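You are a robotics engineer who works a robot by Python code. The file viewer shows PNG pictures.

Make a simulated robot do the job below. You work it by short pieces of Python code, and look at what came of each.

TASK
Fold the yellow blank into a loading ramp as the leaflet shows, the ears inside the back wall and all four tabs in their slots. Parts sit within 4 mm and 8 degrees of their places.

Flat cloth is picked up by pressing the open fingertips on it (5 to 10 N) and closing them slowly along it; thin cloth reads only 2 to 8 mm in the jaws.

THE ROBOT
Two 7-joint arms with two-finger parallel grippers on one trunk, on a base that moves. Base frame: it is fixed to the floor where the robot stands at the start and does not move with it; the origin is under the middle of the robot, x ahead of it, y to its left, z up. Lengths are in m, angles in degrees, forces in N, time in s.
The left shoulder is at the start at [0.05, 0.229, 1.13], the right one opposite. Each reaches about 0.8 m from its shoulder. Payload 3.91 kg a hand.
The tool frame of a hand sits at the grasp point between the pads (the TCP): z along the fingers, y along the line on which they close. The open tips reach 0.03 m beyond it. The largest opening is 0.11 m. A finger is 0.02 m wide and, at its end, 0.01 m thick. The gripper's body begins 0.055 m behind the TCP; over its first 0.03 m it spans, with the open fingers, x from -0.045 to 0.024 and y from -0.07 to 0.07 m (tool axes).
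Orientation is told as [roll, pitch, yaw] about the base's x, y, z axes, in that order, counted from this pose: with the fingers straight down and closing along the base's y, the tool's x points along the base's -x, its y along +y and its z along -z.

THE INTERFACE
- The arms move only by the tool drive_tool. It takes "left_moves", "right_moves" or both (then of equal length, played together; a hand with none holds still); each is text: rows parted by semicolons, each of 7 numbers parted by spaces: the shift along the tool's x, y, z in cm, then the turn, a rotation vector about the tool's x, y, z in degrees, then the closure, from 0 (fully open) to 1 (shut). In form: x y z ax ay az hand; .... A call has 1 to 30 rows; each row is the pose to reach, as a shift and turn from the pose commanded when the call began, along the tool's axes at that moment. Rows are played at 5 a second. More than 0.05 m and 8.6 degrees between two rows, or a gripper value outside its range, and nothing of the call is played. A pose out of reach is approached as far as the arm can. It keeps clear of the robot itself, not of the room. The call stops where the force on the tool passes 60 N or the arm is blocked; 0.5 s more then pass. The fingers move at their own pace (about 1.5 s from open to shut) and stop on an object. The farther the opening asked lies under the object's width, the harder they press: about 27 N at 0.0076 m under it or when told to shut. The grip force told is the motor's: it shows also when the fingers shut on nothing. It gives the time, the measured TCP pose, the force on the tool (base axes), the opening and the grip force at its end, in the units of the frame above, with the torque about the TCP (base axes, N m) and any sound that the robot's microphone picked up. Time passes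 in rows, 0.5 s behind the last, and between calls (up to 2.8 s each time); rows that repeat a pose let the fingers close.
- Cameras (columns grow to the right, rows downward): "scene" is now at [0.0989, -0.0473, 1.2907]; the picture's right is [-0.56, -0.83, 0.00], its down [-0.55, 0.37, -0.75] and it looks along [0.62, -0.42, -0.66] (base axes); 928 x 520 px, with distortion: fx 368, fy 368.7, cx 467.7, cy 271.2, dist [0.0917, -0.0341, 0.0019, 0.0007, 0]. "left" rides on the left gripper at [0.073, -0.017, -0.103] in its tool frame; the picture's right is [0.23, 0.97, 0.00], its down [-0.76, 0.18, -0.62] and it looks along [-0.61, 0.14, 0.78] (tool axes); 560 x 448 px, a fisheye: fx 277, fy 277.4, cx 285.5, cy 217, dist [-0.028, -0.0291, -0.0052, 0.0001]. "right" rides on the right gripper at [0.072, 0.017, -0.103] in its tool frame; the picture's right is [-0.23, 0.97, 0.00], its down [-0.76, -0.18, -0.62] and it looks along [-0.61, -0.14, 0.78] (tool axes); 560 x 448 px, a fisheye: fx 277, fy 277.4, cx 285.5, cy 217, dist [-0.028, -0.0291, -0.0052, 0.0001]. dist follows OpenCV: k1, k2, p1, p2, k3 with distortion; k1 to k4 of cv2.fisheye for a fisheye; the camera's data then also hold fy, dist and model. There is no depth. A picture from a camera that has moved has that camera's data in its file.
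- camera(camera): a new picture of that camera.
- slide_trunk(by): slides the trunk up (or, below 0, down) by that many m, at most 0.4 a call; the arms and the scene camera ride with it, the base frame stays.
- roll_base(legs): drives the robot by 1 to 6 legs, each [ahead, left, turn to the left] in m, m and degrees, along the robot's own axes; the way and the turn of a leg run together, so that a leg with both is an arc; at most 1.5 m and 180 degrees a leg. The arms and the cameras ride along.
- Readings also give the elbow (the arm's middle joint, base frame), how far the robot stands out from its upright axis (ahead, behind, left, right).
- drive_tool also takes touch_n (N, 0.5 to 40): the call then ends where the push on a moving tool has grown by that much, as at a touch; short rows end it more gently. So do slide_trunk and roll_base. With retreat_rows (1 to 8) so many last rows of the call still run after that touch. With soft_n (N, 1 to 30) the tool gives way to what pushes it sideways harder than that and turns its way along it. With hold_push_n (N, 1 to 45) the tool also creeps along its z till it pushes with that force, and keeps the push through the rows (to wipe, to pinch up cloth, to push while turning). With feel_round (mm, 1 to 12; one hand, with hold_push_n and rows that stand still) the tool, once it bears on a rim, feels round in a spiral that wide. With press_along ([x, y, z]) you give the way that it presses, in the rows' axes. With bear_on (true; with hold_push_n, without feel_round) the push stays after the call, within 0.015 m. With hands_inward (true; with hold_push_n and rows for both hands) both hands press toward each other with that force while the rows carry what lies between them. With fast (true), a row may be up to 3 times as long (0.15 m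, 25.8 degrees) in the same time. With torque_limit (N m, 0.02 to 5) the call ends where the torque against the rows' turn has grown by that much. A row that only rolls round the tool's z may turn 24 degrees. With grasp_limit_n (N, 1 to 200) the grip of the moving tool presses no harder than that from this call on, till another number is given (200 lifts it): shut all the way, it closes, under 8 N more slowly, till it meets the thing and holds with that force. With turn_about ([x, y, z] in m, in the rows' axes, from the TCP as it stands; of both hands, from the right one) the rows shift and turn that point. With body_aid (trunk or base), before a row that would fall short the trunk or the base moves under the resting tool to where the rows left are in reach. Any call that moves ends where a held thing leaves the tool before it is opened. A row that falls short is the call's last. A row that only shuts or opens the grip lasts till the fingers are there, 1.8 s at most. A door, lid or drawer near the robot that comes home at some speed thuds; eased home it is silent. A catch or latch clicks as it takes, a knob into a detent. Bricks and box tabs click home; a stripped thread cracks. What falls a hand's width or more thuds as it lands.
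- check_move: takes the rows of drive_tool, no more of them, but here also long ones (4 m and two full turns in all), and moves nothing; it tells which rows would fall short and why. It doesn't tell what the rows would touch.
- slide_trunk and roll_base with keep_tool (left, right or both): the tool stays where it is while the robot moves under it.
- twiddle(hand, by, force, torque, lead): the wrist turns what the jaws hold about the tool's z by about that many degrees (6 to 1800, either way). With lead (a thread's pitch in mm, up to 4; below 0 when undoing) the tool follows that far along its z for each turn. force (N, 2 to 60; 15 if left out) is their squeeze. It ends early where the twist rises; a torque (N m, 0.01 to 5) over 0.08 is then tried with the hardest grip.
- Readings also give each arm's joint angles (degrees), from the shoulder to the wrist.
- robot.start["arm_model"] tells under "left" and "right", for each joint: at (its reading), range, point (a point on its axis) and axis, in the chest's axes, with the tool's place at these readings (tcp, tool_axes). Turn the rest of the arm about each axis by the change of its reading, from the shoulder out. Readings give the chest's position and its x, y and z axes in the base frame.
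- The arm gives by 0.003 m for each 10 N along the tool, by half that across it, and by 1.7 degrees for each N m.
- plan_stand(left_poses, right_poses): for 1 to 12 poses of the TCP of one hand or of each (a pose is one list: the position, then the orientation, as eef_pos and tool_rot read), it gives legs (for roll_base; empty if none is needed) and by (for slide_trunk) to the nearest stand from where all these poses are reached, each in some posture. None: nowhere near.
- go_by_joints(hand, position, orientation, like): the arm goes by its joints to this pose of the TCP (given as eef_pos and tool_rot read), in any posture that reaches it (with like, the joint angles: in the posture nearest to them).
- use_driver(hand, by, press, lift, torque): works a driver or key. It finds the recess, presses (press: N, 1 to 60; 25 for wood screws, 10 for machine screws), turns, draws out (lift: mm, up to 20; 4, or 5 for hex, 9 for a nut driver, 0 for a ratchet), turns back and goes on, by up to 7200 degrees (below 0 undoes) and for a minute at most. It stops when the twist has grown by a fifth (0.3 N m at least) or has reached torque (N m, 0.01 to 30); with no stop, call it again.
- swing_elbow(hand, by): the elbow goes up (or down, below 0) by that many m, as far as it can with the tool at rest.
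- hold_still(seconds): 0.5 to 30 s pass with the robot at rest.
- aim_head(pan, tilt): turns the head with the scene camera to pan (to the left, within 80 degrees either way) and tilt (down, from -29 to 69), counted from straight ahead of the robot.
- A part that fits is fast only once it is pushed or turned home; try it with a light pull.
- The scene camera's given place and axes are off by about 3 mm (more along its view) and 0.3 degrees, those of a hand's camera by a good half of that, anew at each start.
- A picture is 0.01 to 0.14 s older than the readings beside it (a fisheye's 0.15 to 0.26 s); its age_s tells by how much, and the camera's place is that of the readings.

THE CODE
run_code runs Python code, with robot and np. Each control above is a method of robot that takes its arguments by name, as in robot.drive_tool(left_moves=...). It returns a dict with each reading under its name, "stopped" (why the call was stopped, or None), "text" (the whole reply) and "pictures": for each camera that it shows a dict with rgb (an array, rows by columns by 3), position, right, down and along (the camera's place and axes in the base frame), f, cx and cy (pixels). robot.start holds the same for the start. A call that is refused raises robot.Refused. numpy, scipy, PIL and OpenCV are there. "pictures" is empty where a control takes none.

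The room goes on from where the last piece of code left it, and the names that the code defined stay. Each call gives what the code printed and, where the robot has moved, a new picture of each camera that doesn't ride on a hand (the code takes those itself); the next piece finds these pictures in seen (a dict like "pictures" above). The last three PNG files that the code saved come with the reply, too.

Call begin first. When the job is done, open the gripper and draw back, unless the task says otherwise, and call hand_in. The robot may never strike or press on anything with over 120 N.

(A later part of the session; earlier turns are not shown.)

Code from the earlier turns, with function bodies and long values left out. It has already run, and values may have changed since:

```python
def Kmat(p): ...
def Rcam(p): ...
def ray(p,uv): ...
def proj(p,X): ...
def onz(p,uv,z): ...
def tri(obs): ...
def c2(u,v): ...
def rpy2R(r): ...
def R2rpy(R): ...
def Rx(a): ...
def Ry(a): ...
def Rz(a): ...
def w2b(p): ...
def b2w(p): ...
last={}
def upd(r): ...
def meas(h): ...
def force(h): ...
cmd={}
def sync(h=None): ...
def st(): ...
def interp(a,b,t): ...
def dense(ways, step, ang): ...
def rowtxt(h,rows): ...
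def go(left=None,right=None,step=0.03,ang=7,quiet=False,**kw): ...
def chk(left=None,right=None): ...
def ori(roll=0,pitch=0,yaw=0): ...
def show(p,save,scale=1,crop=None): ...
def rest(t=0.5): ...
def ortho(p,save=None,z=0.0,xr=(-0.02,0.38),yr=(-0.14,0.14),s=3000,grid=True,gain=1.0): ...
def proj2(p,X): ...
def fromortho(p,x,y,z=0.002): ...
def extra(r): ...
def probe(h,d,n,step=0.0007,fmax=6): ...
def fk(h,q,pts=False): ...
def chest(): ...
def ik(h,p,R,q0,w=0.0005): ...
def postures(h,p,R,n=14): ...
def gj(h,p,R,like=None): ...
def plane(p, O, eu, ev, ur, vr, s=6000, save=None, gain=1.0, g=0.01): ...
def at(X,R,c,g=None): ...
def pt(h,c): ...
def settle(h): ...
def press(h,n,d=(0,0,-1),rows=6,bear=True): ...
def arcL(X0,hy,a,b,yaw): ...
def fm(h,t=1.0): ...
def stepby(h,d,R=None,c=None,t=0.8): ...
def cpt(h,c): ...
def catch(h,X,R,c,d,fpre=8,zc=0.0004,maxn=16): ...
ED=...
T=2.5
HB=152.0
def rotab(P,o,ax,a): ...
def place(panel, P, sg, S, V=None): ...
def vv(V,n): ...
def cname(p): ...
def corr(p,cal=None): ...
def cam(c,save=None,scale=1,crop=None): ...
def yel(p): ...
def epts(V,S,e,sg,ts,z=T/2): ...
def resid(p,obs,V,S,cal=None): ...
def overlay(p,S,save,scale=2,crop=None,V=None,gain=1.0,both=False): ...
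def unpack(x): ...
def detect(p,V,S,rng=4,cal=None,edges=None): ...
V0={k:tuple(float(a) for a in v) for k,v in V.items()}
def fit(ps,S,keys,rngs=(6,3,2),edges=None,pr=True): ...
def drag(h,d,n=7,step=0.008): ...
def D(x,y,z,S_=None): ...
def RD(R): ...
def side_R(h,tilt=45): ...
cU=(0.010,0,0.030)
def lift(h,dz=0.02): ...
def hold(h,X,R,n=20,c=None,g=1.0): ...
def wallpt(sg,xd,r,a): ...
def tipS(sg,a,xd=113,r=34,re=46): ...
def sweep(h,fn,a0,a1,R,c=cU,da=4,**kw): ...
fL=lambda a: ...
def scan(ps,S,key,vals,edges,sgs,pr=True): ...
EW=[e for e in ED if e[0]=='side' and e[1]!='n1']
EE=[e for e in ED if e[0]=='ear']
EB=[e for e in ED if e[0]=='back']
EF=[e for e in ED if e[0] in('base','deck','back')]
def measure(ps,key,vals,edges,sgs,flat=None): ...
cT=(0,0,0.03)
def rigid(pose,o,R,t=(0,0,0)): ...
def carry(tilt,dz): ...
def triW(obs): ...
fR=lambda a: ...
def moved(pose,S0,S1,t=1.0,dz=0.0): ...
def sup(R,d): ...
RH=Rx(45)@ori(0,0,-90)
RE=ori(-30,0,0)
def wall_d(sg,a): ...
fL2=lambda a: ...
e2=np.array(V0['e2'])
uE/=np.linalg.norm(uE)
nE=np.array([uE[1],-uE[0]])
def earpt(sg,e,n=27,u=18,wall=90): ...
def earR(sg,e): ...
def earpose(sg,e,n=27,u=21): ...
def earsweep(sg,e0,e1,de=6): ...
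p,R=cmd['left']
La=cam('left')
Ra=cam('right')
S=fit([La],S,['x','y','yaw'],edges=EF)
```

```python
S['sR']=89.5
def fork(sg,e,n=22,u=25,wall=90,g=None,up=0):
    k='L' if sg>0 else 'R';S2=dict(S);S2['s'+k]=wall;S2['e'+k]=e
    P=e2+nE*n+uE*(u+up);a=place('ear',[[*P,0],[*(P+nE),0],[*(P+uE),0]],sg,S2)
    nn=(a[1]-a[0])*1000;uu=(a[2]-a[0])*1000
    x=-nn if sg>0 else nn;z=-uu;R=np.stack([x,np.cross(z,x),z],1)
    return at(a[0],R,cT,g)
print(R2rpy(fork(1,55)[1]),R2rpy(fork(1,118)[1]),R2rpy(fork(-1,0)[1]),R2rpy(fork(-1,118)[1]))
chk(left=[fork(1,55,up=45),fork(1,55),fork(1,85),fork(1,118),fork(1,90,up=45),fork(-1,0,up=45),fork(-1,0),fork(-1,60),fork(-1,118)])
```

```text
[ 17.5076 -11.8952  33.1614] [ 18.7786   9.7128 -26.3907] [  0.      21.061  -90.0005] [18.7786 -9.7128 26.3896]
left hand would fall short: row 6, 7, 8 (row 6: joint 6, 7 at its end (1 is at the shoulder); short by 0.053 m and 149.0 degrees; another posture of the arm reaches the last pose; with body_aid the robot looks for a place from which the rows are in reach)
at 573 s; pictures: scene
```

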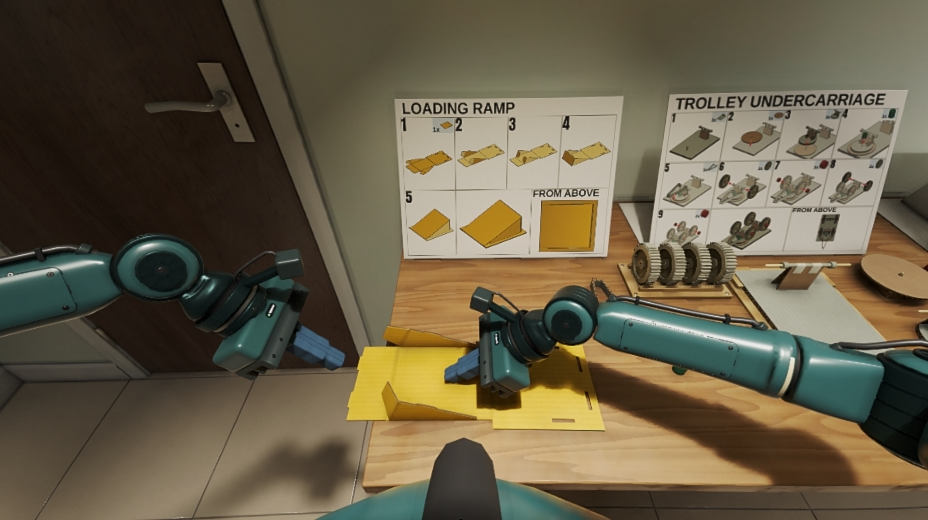

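```python
go(left=[fork(1,55,up=60,g=0.86)],quiet=True);settle('left')
go(left=[fork(1,55,up=28,g=0.86,wall=93)],quiet=True);rest()
La=cam('left');S1_=fit([La],S,['x','y','yaw'],edges=EF);overlay(La,S1_,'a.png');st()
```

```text
{'x': 123.2, 'y': 47.9, 'yaw': 90.1, 'sL': 93.8, 'sR': 89.5, 'eL': 54.5} [27] 0.23
left p [ 84.1 176.8  84.6] rpy [19.2 -9.4 32.9] F [-0.3  1.   0.2] w 0.0151 gf 0.0 cmd-meas [0.2 0.8 1.2]
right p [122.5  89.8  31. ] rpy [  0.6  45.9 -89.3] F [ 0.5  0.4 17.5] w 0.0 gf 21.0 cmd-meas [ 0.6 -0.1 -0.8]
at 579 s; pictures: scene, a.png
```

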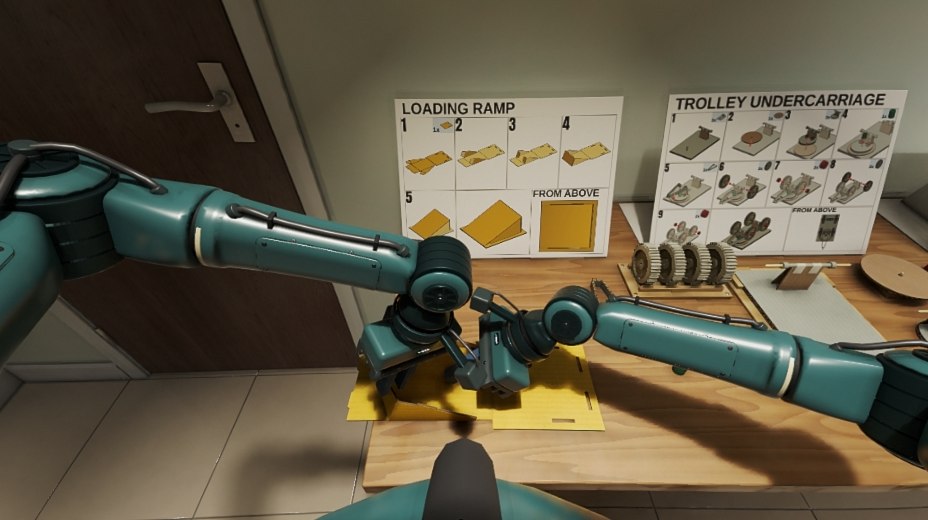

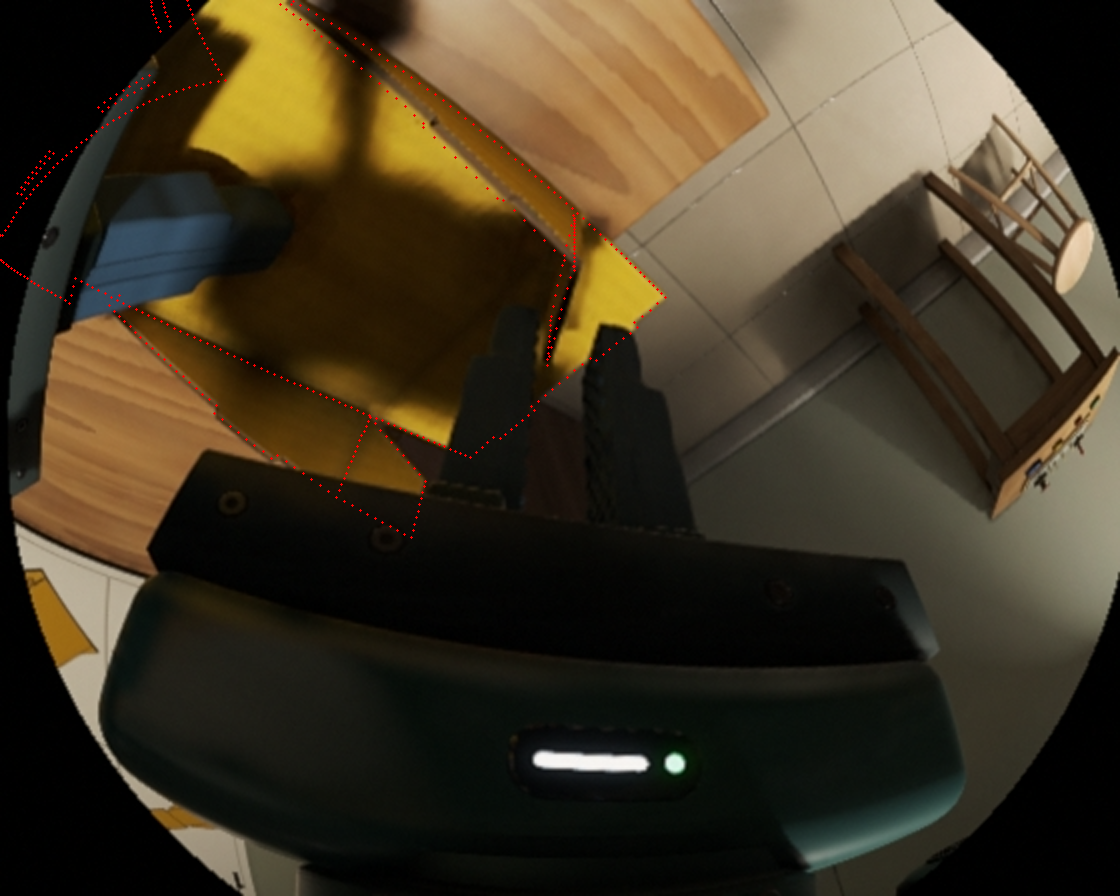

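```python
S=dict(S,x=122.0,y=47.8,yaw=90.0)
def forksweep(sg,e0,e1,de=5,**kw):
    n=max(1,int(np.ceil(abs(e1-e0)/de)))
    go(left=[fork(sg,e,**kw) for e in np.linspace(e0,e1,n+1)[1:]],quiet=True);F=fm('left',0.5)
    print(e1,'err',np.round((meas('left')[0]-cmd['left'][0])*1000,1),'F',np.round(F,1),'w',last['left_width'],'gf',last['left_finger_force'])
go(left=[fork(1,55,wall=92,g=0.86)],step=0.008,quiet=True)
go(left=[fork(1,55,wall=91,g=0.93),fork(1,55,wall=90,g=0.959),(None,),(None,)])
forksweep(1,55,90);forksweep(1,90,118)
La=cam('left','a.png',2);Ra=cam('right','b.png',2)
```

```text
left p [ 80.5 186.5  60.4] rpy [ 17.5 -11.9  33.4] F [ 0.3 -0.1  0. ] w 0.0039 gf 0.7 cmd-meas [-0.3  0.4  0.3]
right p [122.5  89.7  31. ] rpy [  0.6  45.9 -89.3] F [-0.2  0.7 17.3] w 0.0 gf 20.8 cmd-meas [ 0.5 -0.  -0.8]
90 err [-0.2 -0.5 -1. ] F [-1.7 -0.3  0.4] w 0.0046 gf 1.9
118 err [ 0.7 -0.7 -1.7] F [ 0.8 -0.6 -0.2] w 0.005 gf 3.2
at 585 s; pictures: scene, a.png, b.png
```

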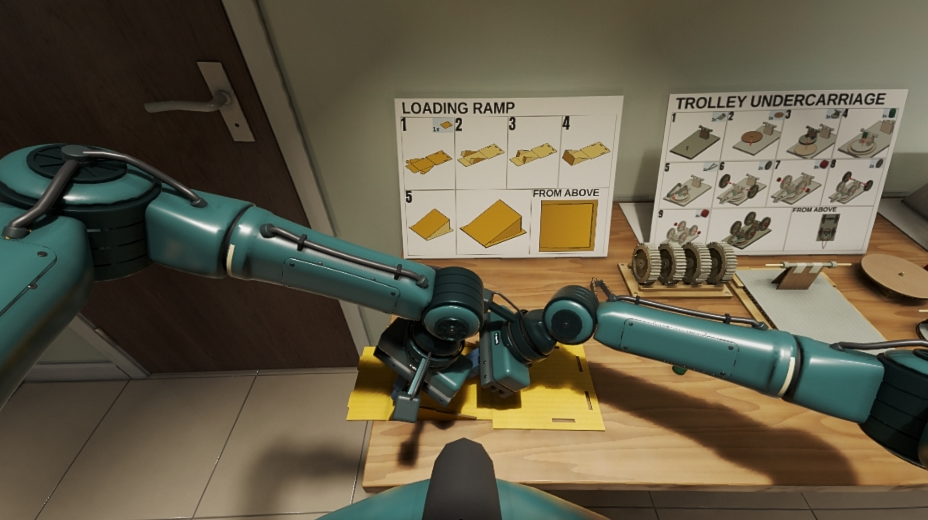

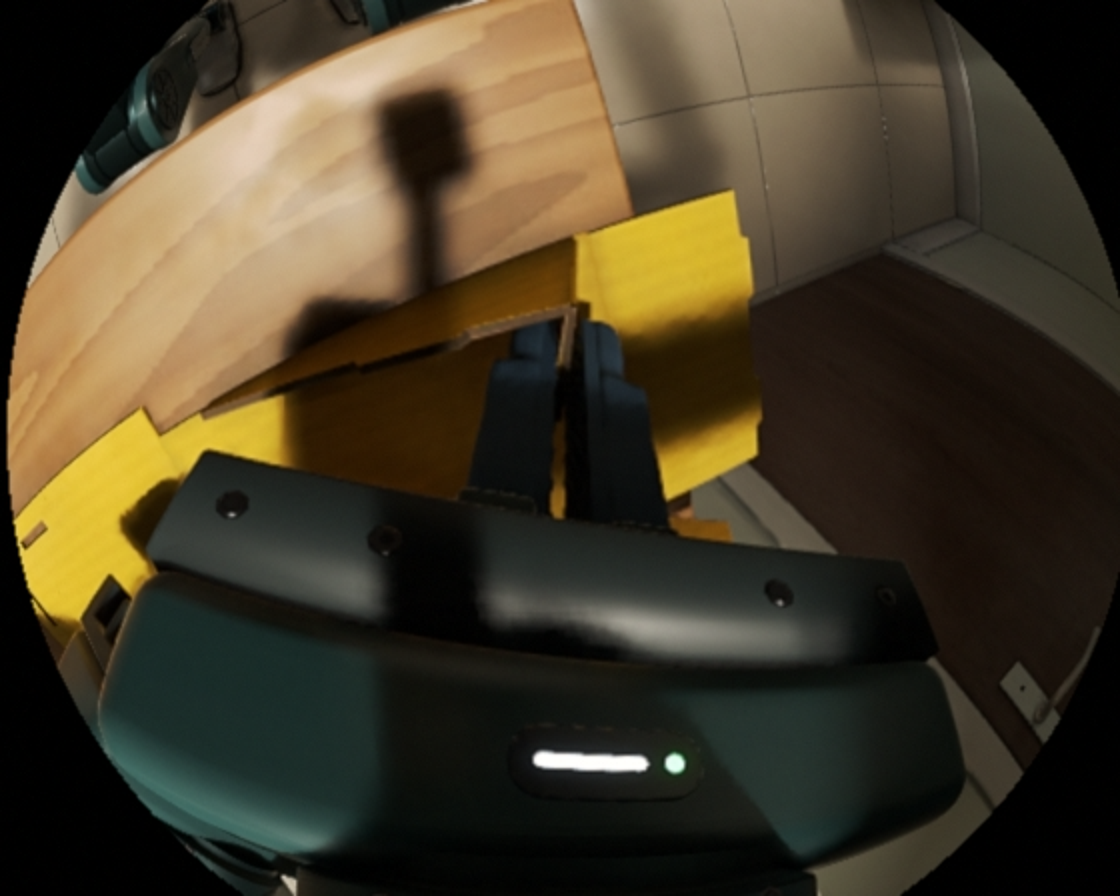

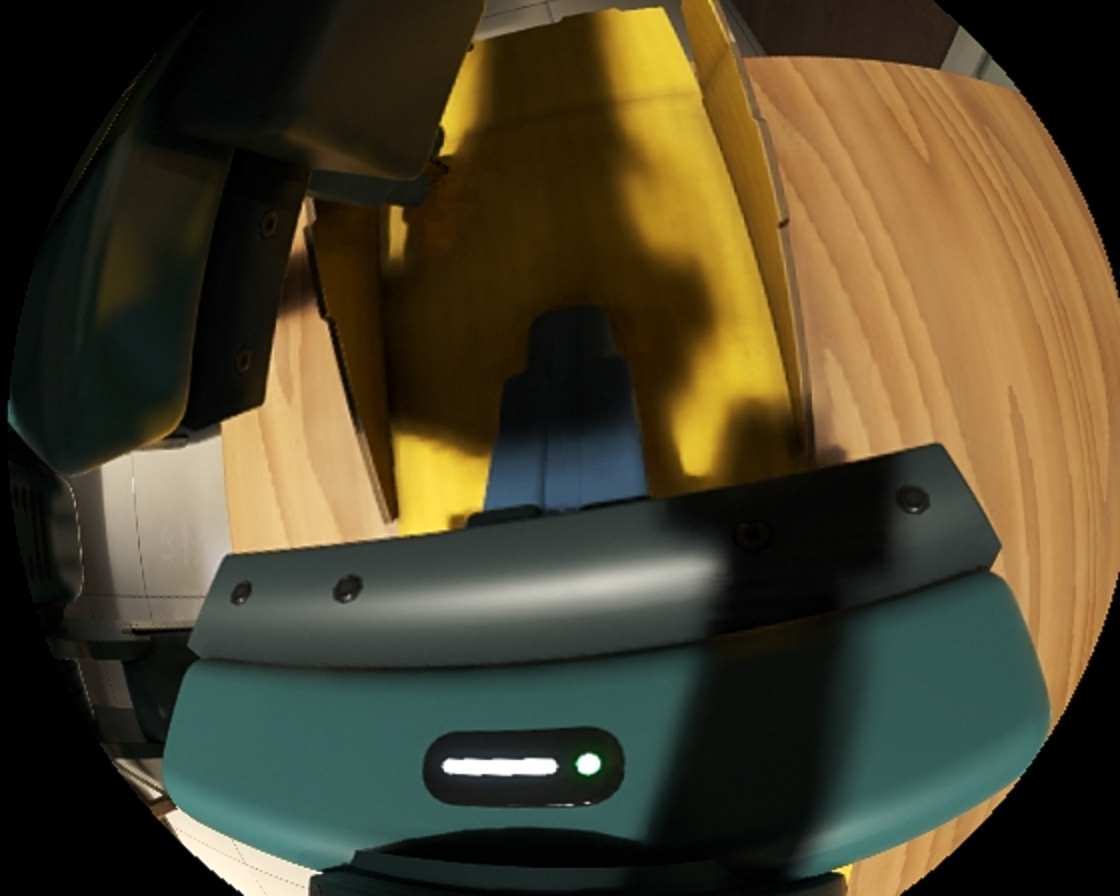

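```python
forksweep(1,118,121);print(fm('left',30))
forksweep(1,121,91)
go(left=[fork(1,90,g=0.88),(None,)],quiet=True)
go(left=[fork(1,90,up=40)],step=0.01,quiet=True)
VIEW=([0.125,0.255,0.10],Rx(-30)@ori(0,0,90))
def view(keys=('sL','sR','eL','eR'),w=14):
    global S
    rest();p=cam('left');S=fit([p],S,['x','y','yaw'],edges=EF,pr=False)
    for k in keys:
        sg=1 if k[-1]=='L' else -1
        S[k]=scan([p],S,k,S.get(k,0)+np.arange(-w,w,.25),EW if k[0]=='s' else EE,[sg],pr=False)
    print({k:round(v,1) for k,v in S.items()});overlay(p,S,'a.png',scale=4,crop=(150,0,430,200),both=True);return p
go(left=[(cmd['left'][0]+[0,0.04,0.02],ori(0,0,20)),VIEW],quiet=True)
S.update(sL=90,eL=90,eR=0);La=view(('sL','sR','eL'),10)
```

```text
121 err [-0.7 -0.4 -0.7] F [ 0.3 -1.7  0.3] w 0.0051 gf 3.7
[ 1.8531 -0.8809  0.9   ]
>> ['stopped in row 6 (left hand): the held thing left the tool; the commanded pose is now the measured one']
STOPPED stopped in row 6 (left hand): the held thing left the tool; the commanded pose is now the measured one
91 err [-0.1 -0.   0. ] F [ 0.9 -1.4  0. ] w 0.0047 gf 2.3
{'x': 121.1, 'y': 47.7, 'yaw': 89.9, 'sL': 90.2, 'sR': 99.2, 'eL': 87.8, 'eR': 0}
at 625 s; pictures: scene, a.png
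```

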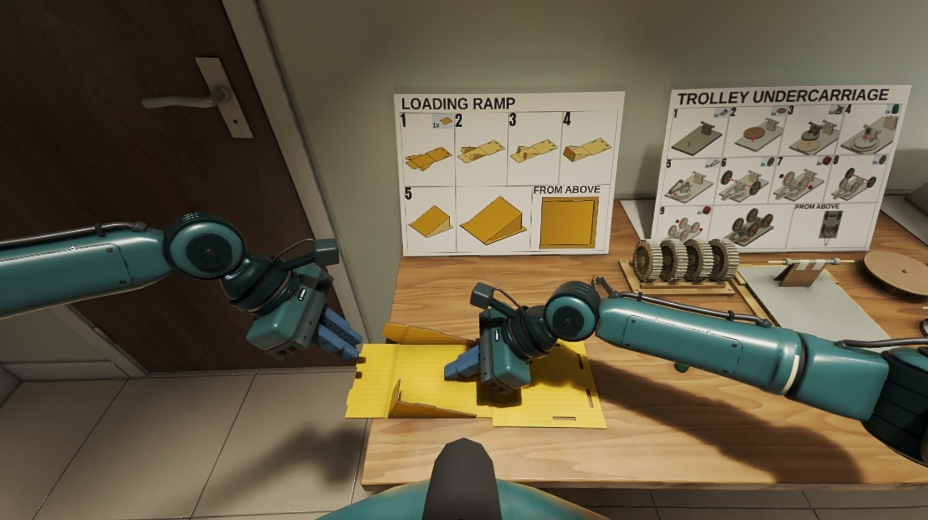

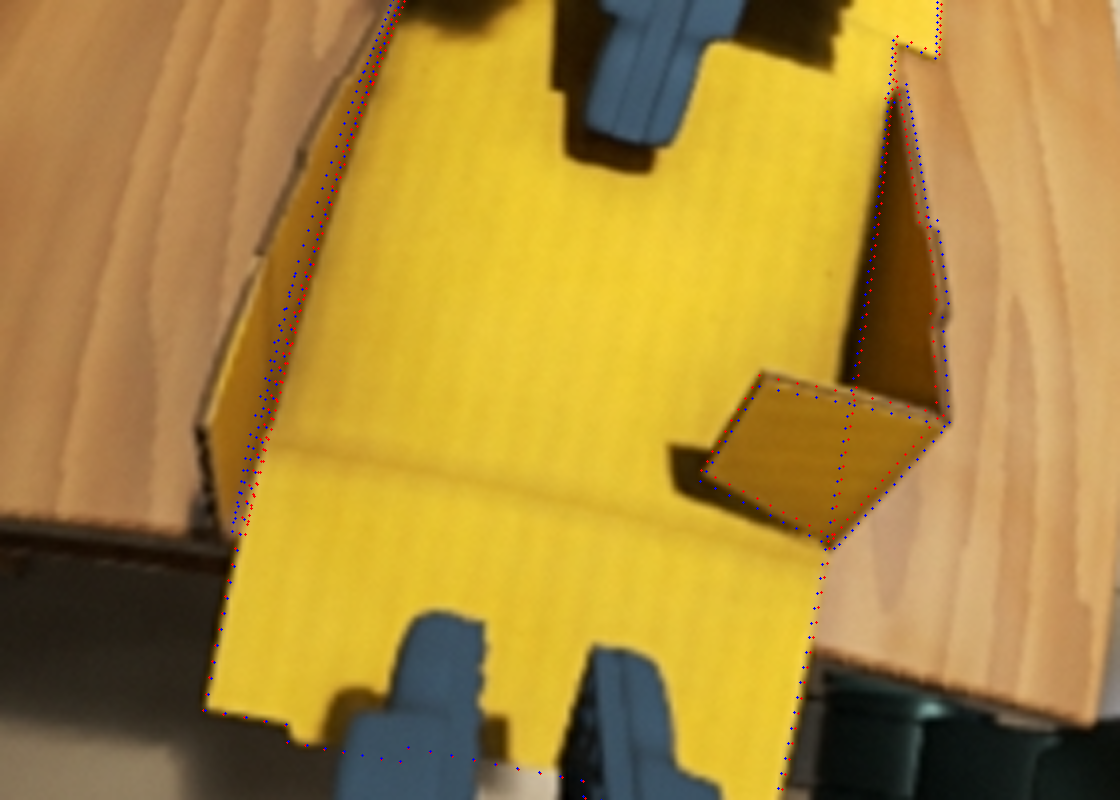

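```python
S['sR']=89.5
def fork(sg,e,n=21,u=25,wall=90,g=None,up=0,lean=21):
    k='L' if sg>0 else 'R';S2=dict(S);S2['s'+k]=wall;S2['e'+k]=e
    P=e2+nE*n+uE*u;a=place('ear',[[*P,0],[*(P+nE),0],[*(P+uE),0]],sg,S2)
    nn=(a[1]-a[0])*1000;uu=(a[2]-a[0])*1000;c,s=np.cos(np.radians(lean)),np.sin(np.radians(lean))
    nn,uu=nn*c-uu*s,uu*c+nn*s
    x=-nn;z=-uu;R=np.stack([x,np.cross(z,x),z],1)
    return at(a[0]+uu*up/1000,R,cT,g)
print(last['left_joint angles'])
chk(left=[fork(-1,0,up=45),fork(-1,0),fork(-1,40),fork(-1,80),fork(-1,122),fork(-1,90,up=40)])
q=last['left_joint angles']
for e in(0,40,80,122):
    p,R,_=fork(-1,e);q,er,m=ik('left',p,R,q);print(e,np.round(q),round(m),R2rpy(R))
```

```text
[79.9, 60.7, -96.8, 112.5, 101.0, -54.8, 134.3]
left hand would fall short: row 4, 5, 6 (row 4: the arm would meet the robot's body; short by 0.007 m and 14.0 degrees; another posture of the arm reaches the last pose; with body_aid the robot looks for a place from which the rows are in reach)
0 [ 75.  33. -89.  96.  77. -84. 154.] 18 [-0.     -0.061  89.9249]
40 [  29.   14.  -38.  109.   19. -115.  169.] 0 [-13.3965   4.4406 126.9311]
80 [   8.  -20.  -21.  109.  -40. -105.  172.] 0 [-21.6061  16.0318 162.983 ]
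122 [  4. -23. -19. 111. -42. -97. 172.] 0 [ -20.7836   30.8113 -157.2701]
at 625 s; pictures: scene
```

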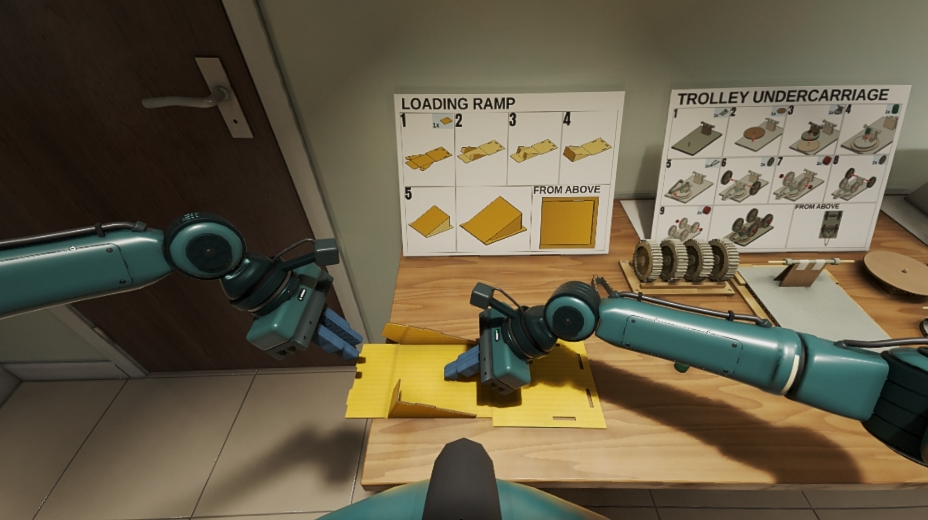

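```python
def fork(sg,e,n=21,u=25,wall=90,g=None,up=0,lean=21):
    k='L' if sg>0 else 'R';S2=dict(S);S2['s'+k]=wall;S2['e'+k]=e
    P=e2+nE*n+uE*u;a=place('ear',[[*P,0],[*(P+nE),0],[*(P+uE),0]],sg,S2)
    nn=(a[1]-a[0])*1000;uu=(a[2]-a[0])*1000;c,s=np.cos(np.radians(lean)),np.sin(np.radians(lean))
    nn,uu=nn*c-uu*s,uu*c+nn*s
    x=-nn*sg;z=-uu;R=np.stack([x,np.cross(z,x),z],1)
    return at(a[0]+uu*up/1000,R,cT,g)
pre=[([0.15,0.25,0.12],ori(-10,0,30)),([0.17,0.24,0.12],ori(-5,0,-30))]
chk(left=pre+[fork(-1,0,up=45),fork(-1,0),fork(-1,40),fork(-1,80),fork(-1,122),fork(-1,90,up=40)])
q=[80,40,-90,100,90,-80,-20]
for e in(0,40,80,122):
    p,R,_=fork(-1,e);q,er,m=ik('left',p,R,q);print(e,np.round(q),round(m),R2rpy(R))
```

```text
left hand would fall short: row 3, 4, 5, 7, 8 (row 3: joint 6, 7 at its end (1 is at the shoulder); short by 0.015 m and 126.0 degrees; another posture of the arm reaches the last pose; with body_aid the robot looks for a place from which the rows are in reach)
0 [ 80.  33. -96.  96.  80. -80. -25.] 35 [  0.       0.061  -90.0751]
40 [ 79.  33. -99. 109.  62. -81.  28.] 34 [ 13.3965  -4.4406 -53.0689]
80 [  85.   22. -110.  109.   57.  -88.   80.] 27 [ 21.6061 -16.0318 -17.017 ]
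122 [  86.    7. -116.   95.   66.  -96.  122.] 19 [ 20.7836 -30.8113  22.7299]
at 625 s; pictures: scene
```

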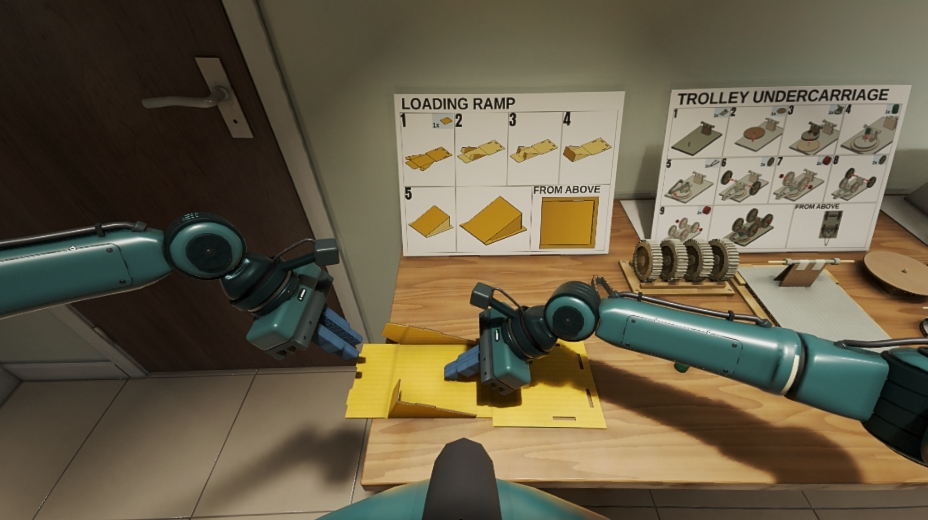

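```python
lift('right',0.015);hold('right',D(16,0,2.5),RH,18)
settle('left');go(left=pre[:1],quiet=True);go(left=pre[1:],quiet=True)
_fork=fork
def fork(sg,e,**kw):
    kw.setdefault('lean',float(np.interp(e,[0,70],[21,0])));kw.setdefault('n',22);return _fork(sg,e,**kw)
chk(left=[fork(-1,0,up=45),fork(-1,0),fork(-1,40),fork(-1,80),fork(-1,122),fork(-1,90,up=40)])
go(left=[fork(-1,0,up=50,g=0.86)],quiet=True);settle('left')
go(left=[fork(-1,0,up=28,g=0.86)],quiet=True);rest()
La=cam('left');S1_=fit([La],S,['x','y','yaw'],edges=EF);overlay(La,S1_,'a.png');st()
```

```text
>> ["stopped in row 4 (right hand): the force on the tool changed by as much as was asked; the commanded pose now lies on the row's line, as far along as the tool got"]
STOPPED stopped in row 4 (right hand): the force on the tool changed by as much as was asked; the commanded pose now lies on the row's line, as far along as the tool got
hold right [124.   64.5   3.3] [-1.5 -3.4 16.6]
every row is in reach
{'x': 121.1, 'y': 44.0, 'yaw': 89.8, 'sL': 90.2, 'sR': 89.5, 'eL': 87.8, 'eR': 0} [40] 0.3
left p [182.8 205.4  94. ] rpy [ -0.3   0.3 -90. ] F [ 0.2 -0.5  0. ] w 0.0149 gf 0.1 cmd-meas [-1.7  0.8  0.1]
right p [124.3  51.9  29.8] rpy [  0.8  45.9 -89.4] F [-1.1  0.7 16.8] w 0.0 gf 20.8 cmd-meas [-0.5 -1.8  1.6]
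at 639 s; pictures: scene, a.png
```

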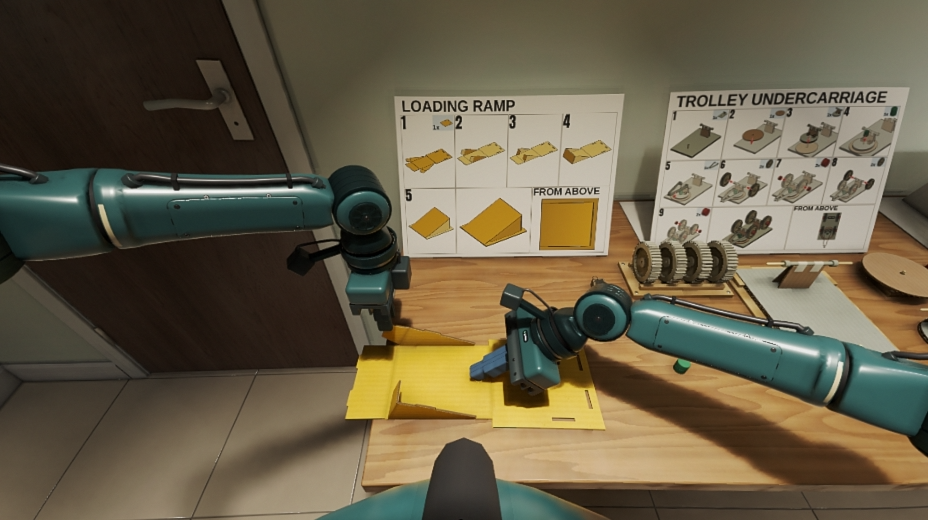

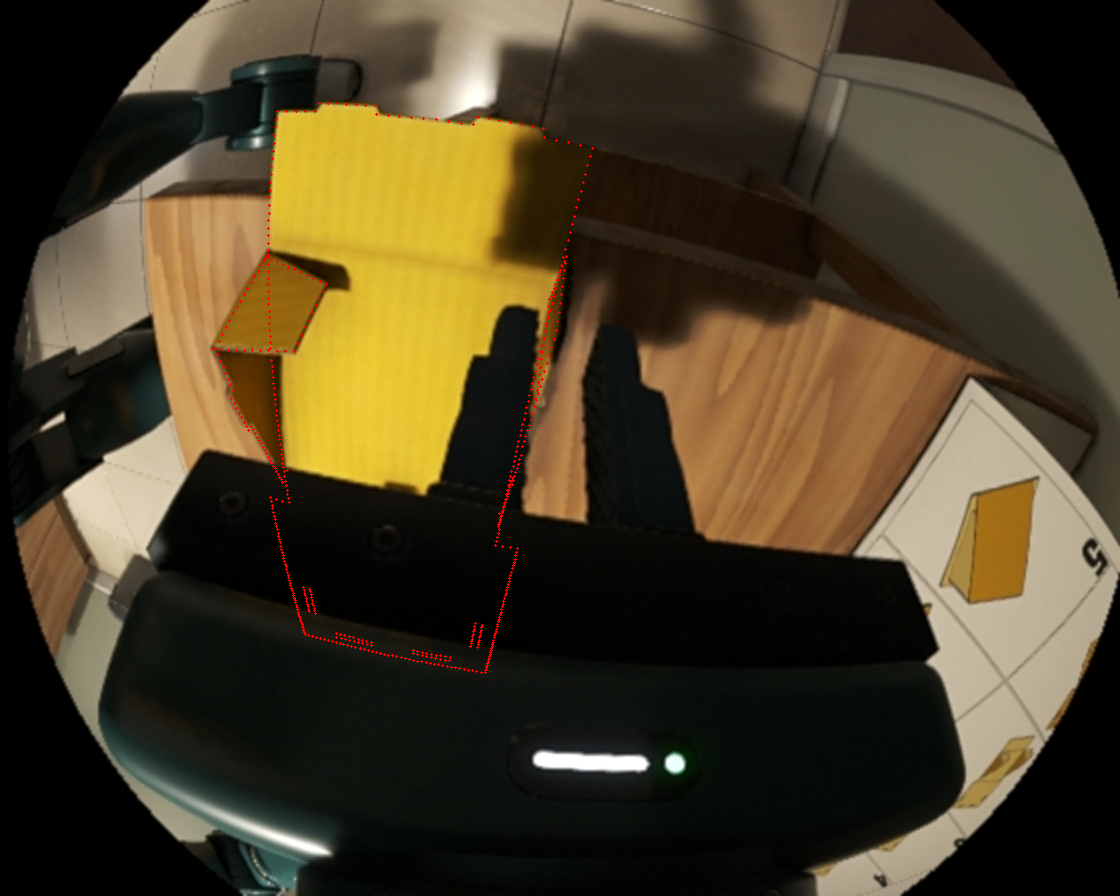

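```python
S=dict(S,x=121.2,y=46.5,yaw=89.9)
go(left=[fork(-1,0,g=0.86)],step=0.008,quiet=True)
go(left=[(None,None,0.93),(None,None,0.959),(None,),(None,)])
forksweep(-1,0,45);forksweep(-1,45,90);forksweep(-1,90,121)
La=cam('left','a.png',2);Ra=cam('right','b.png',2)
```

```text
left p [180.7 204.4  65.4] rpy [  0.    0.5 -90. ] F [-0.   0.4  0.7] w 0.0054 gf 0.1 cmd-meas [0.5 0.6 0.7]
right p [124.5  52.3  29.7] rpy [  0.9  46.  -89.4] F [-0.1  0.1 19.8] w 0.0 gf 21.0 cmd-meas [-0.7 -2.2  1.7]
45 err [-0.1 -1.4 -0.1] F [-0.   1.4  1.7] w 0.0043 gf 0.9
90 err [ 0.1 -0.3 -0.1] F [-0.7  1.6  1.5] w 0.004 gf 0.3
121 err [ 0.5  0.9 -0.9] F [-0.7  0.9  0. ] w 0.0043 gf 0.8
at 650 s; pictures: scene, a.png, b.png
```

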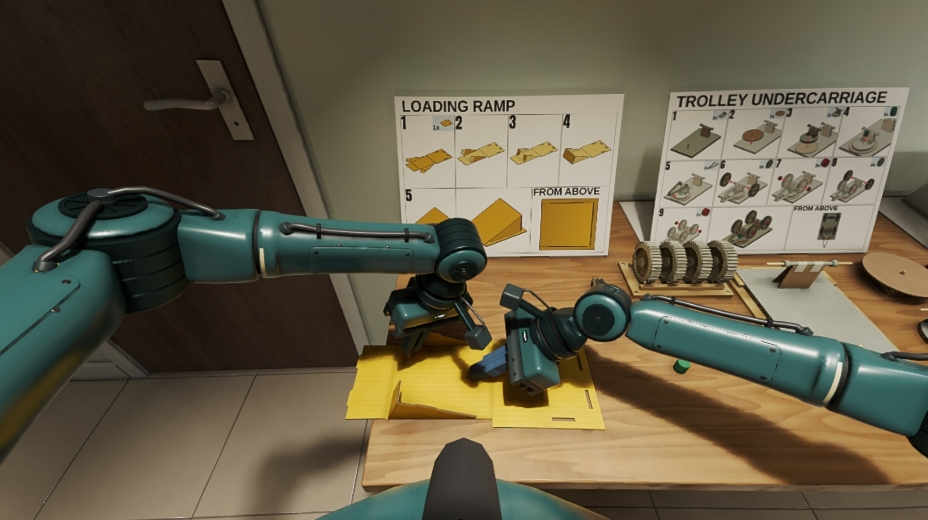

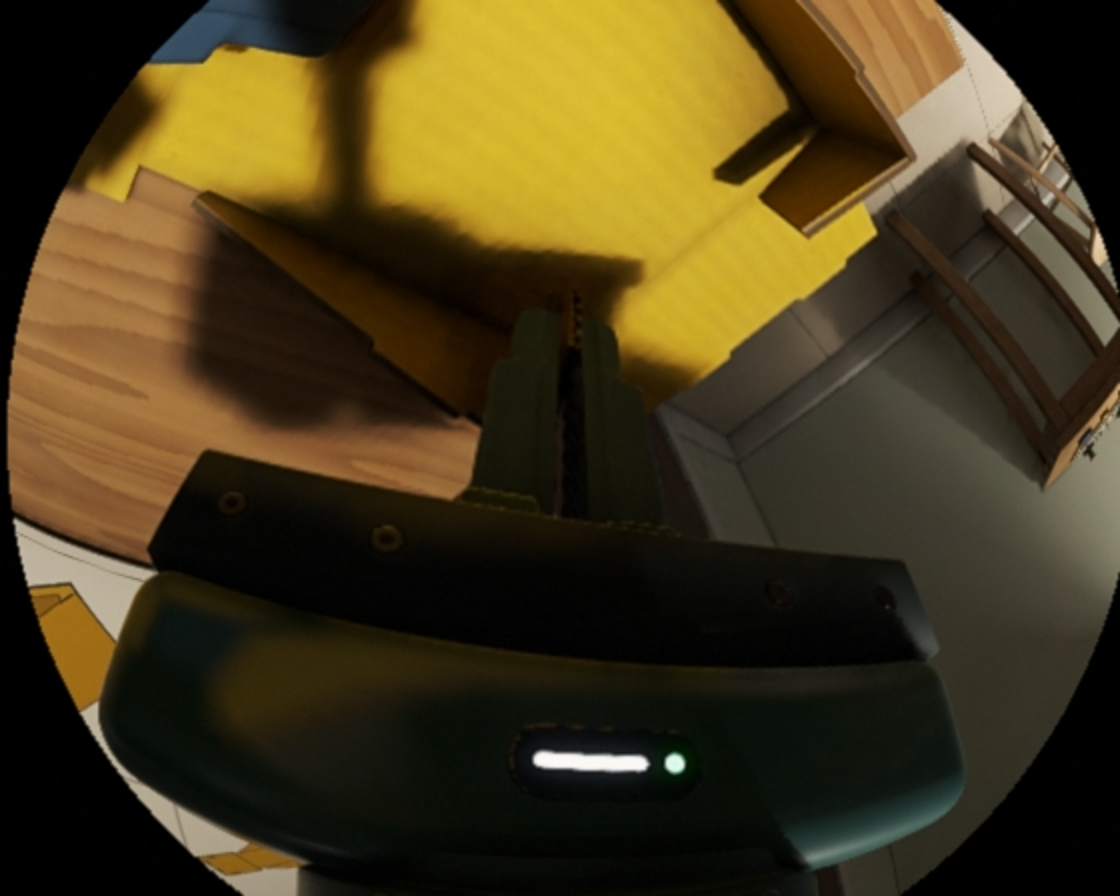

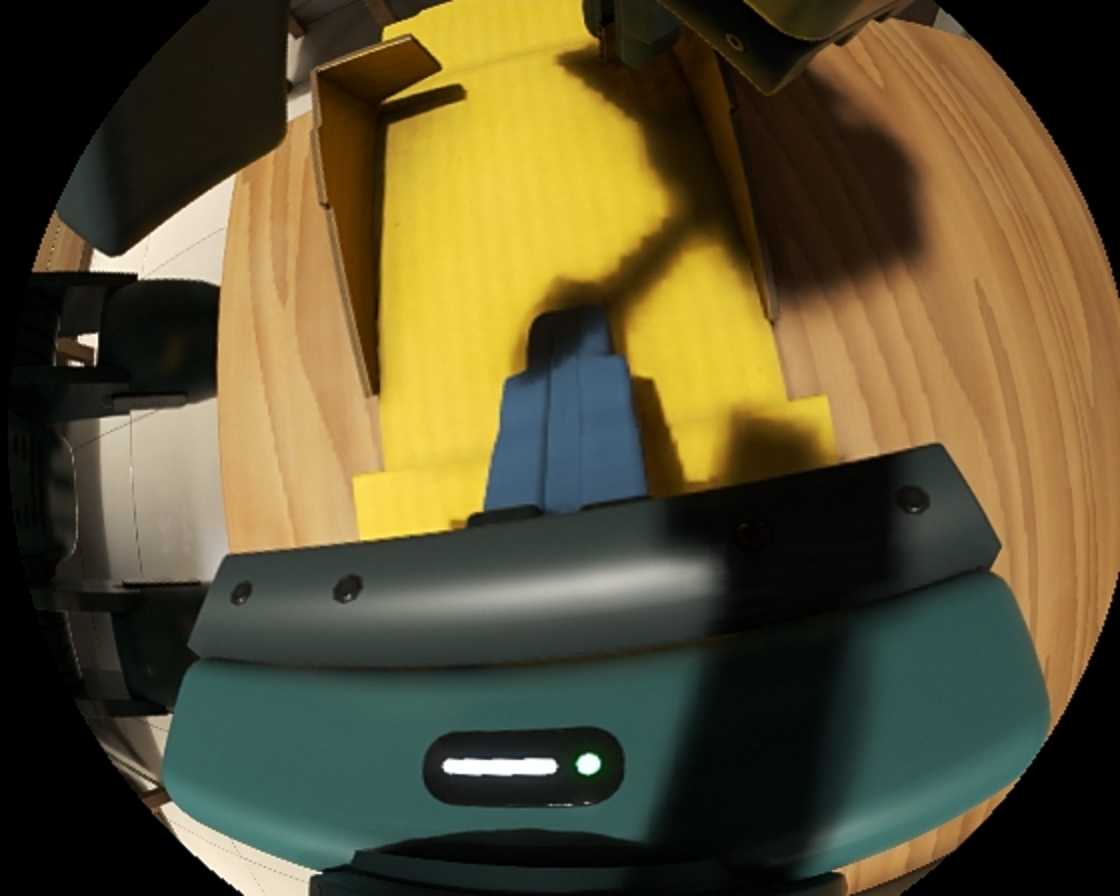

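```python
forksweep(-1,121,119);print(fm('left',30))
forksweep(-1,119,92)
go(left=[fork(-1,91,g=0.88),(None,)],quiet=True)
go(left=[fork(-1,91,up=40)],step=0.01,quiet=True)
go(left=[(cmd['left'][0]+[0,0.04,0.02],ori(0,0,20)),VIEW],quiet=True)
S.update(sL=90,sR=89,eL=88,eR=90);La=view(('sL','sR','eL','eR'),7)
```

```text
119 err [ 1.3  0.4 -0.7] F [-0.5 -0.8 -1.3] w 0.0044 gf 1.0
[-0.8789  0.4556 -0.5   ]
92 err [0.9 0.1 0.2] F [0.1 0.7 0.8] w 0.0038 gf 0.7
{'x': 121.6, 'y': 47.5, 'yaw': 90.0, 'sL': 90.5, 'sR': 90.0, 'eL': 89.8, 'eR': 84.5}
at 689 s; pictures: scene, a.png
```

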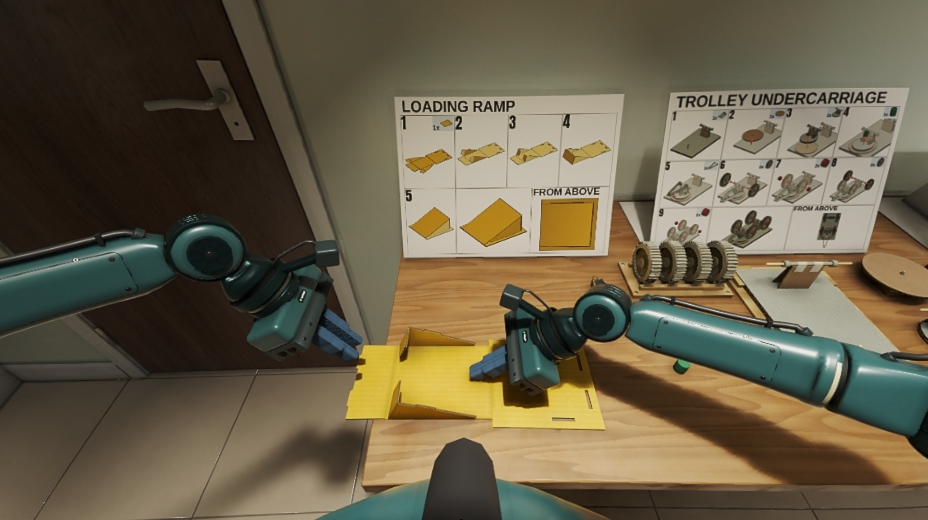

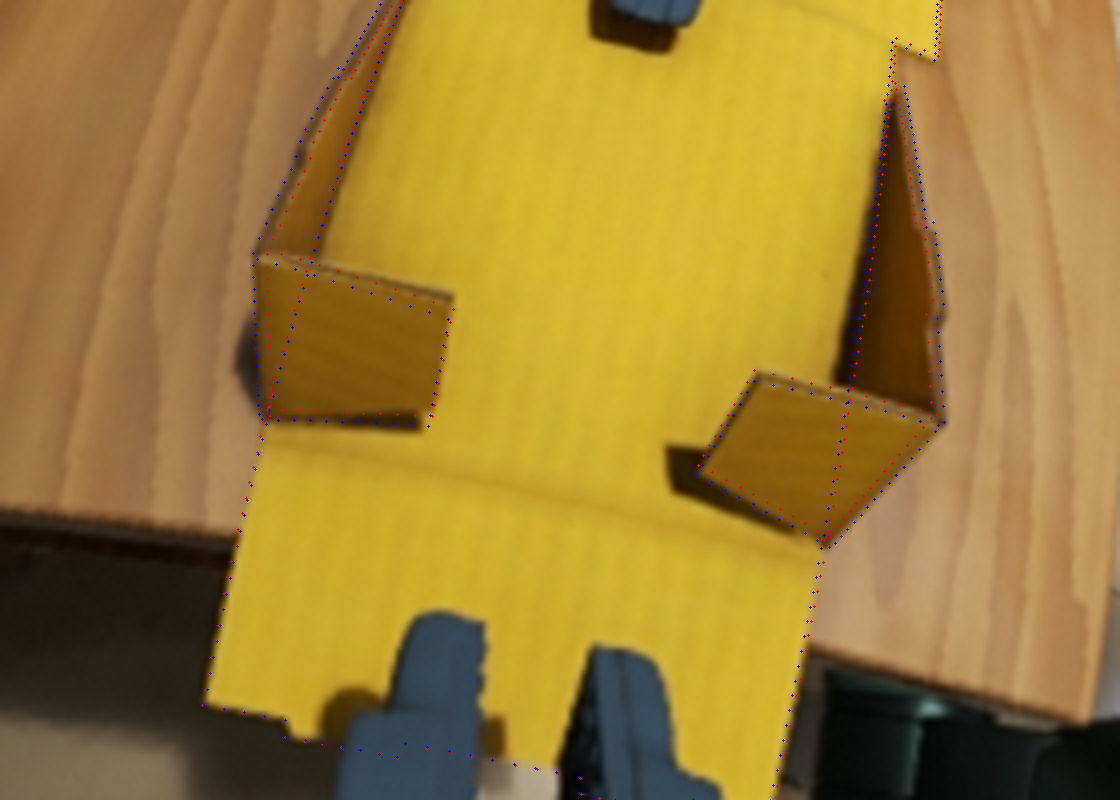

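```python
S=dict(S,y=46.5)
lift('right',0.015);hold('right',D(70,0,2.5),RH,20)
RB=Rx(-45)@ori(0,0,90)
def backpt(r,a,yd=0):
    a=np.radians(a);return D(HB+r*np.cos(a)+1.25*np.sin(a),yd,1.25+r*np.sin(a)-1.25*np.cos(a))
def fB(a,r=44,re=56):
    if a>=45: return backpt(r,a)
    return backpt(re,a)-Rz(S['yaw'])@np.array([.707,0,.707])*(re-r)/1000
settle('left')
go(left=[at(D(245,0,50),RB,cU,1.0),at(D(240,0,-22),RB,cU,1.0)],quiet=True);settle('left')
go(left=at(fB(-14),RB,cU,1.0),quiet=True)
sweep('left',fB,-14,45,RB);sweep('left',fB,45,100,RB)
La=cam('left');Ra=cam('right')
EF2=[e for e in ED if e[0] in('base','deck')]
S['b']=scan([La],S,'b',np.arange(80,120,.5),EB,[1,-1]);overlay(La,S,'a.png');overlay(Ra,S,'b.png');
```

```text
>> ["stopped in row 5 (right hand): the force on the tool changed by as much as was asked; the commanded pose now lies on the row's line, as far along as the tool got"]
STOPPED stopped in row 5 (right hand): the force on the tool changed by as much as was asked; the commanded pose now lies on the row's line, as far along as the tool got
hold right [122.8 119.4   3.7] [-0.2 -2.  19.3]
45 tip [121.2 231.7  30.8] err [-0.5  1.2 -0.7] F [ 0.3  4.2 -0.4]
100 tip [120.7 192.6  44.6] err [-0.9  0.5 -0.2] F [-0.3  3.3  0. ]
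b each [95.0] all 95.0
at 707 s; pictures: scene, a.png, b.png
```

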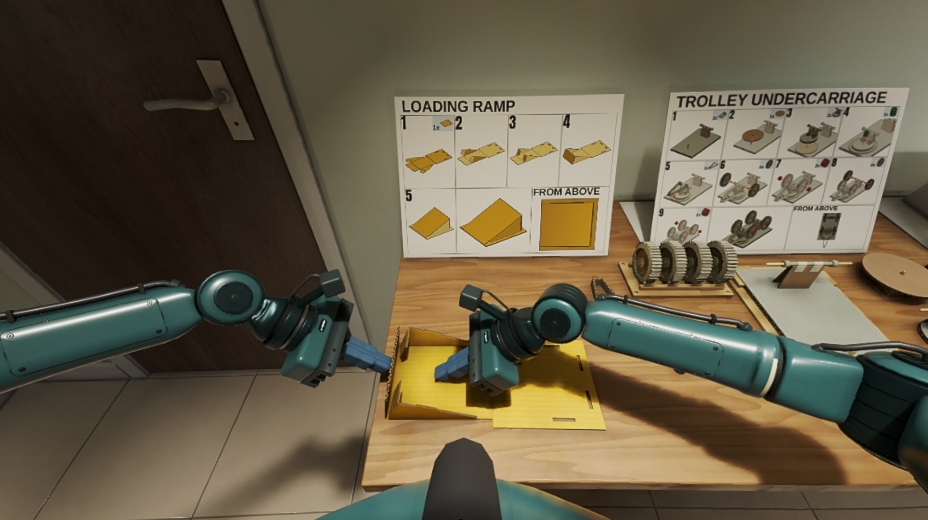

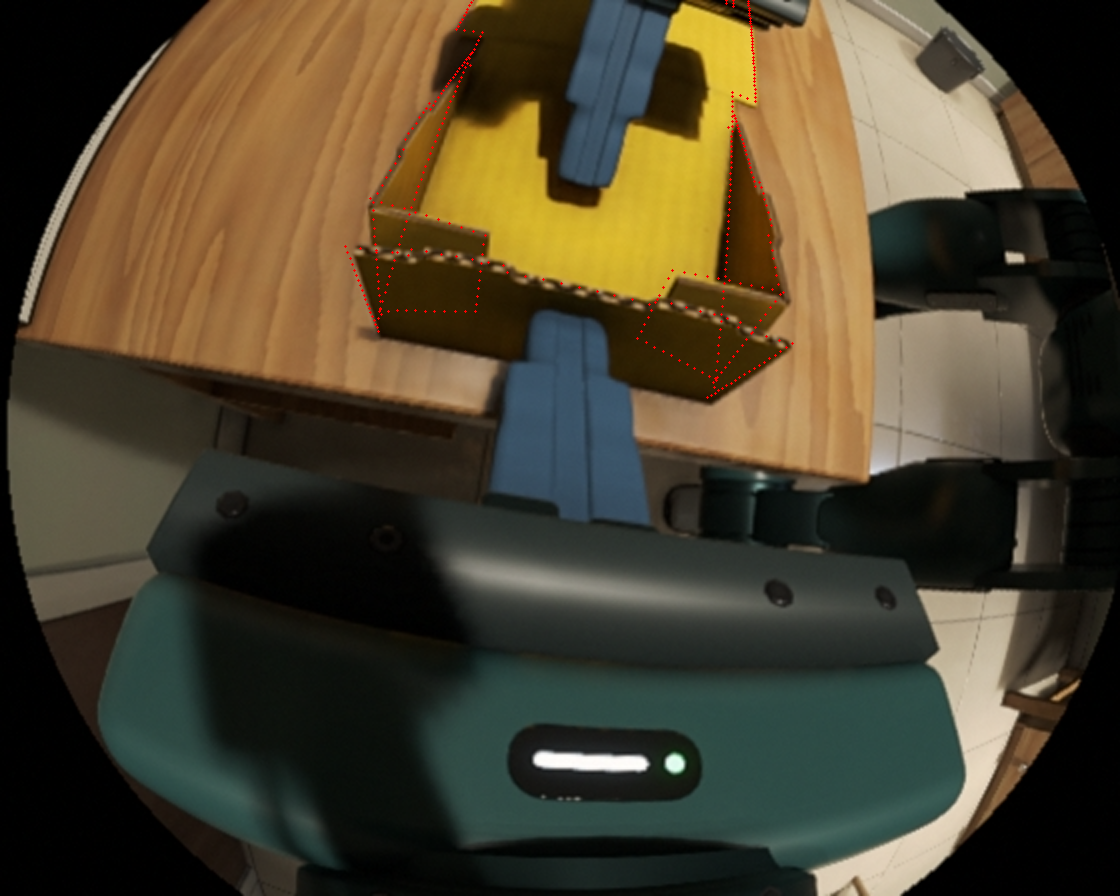

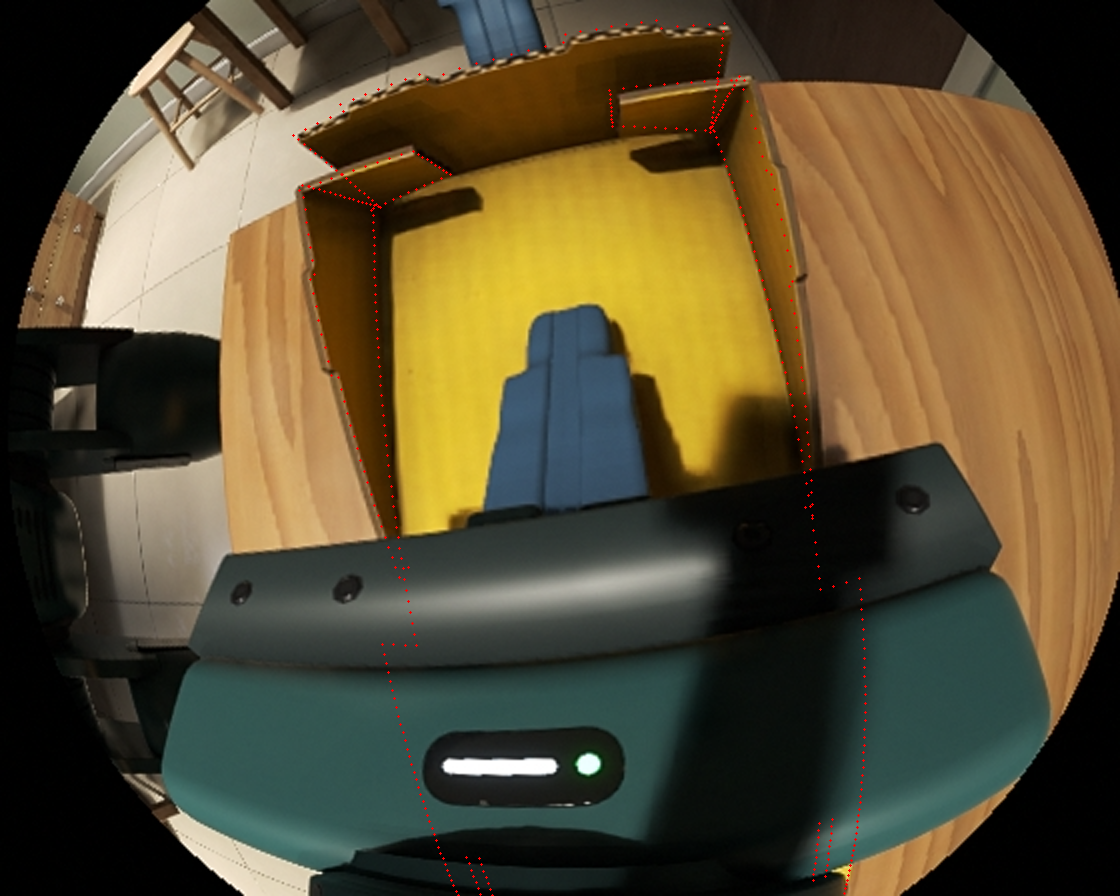

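```python
cur=100
for a in [108,112,115,118,121,124,127]:
    sweep('left',fB,cur,a,RB);cur=a
    La=cam('left');b=scan([La],S,'b',np.arange(a-14,a+4,.5),EB,[1,-1])
    if force('left')[1]>5.5: break
S['b']=b;Ra=cam('right');overlay(La,S,'a.png',scale=4,crop=(150,40,430,240));overlay(Ra,S,'b.png',scale=4,crop=(130,0,430,200));
```

```text
108 tip [121.5 185.8  44.1] err [-0.2 -0.3  0.6] F [0.6 2.7 0.1]
b each [102.5] all 102.5
112 tip [122.5 182.5  43.4] err [ 0.8 -0.6  0.9] F [-0.6  1.8  1.8]
b each [107.5] all 107.5
115 tip [120.9 182.2  41.7] err [-0.7  1.2  0.1] F [-1.4  1.9  2.7]
b each [109.5] all 109.5
118 tip [121.1 182.   41.6] err [-0.6  3.1  0.9] F [-1.3  6.8  4. ]
b each [109.5] all 109.5
at 711 s; pictures: scene, a.png, b.png
```

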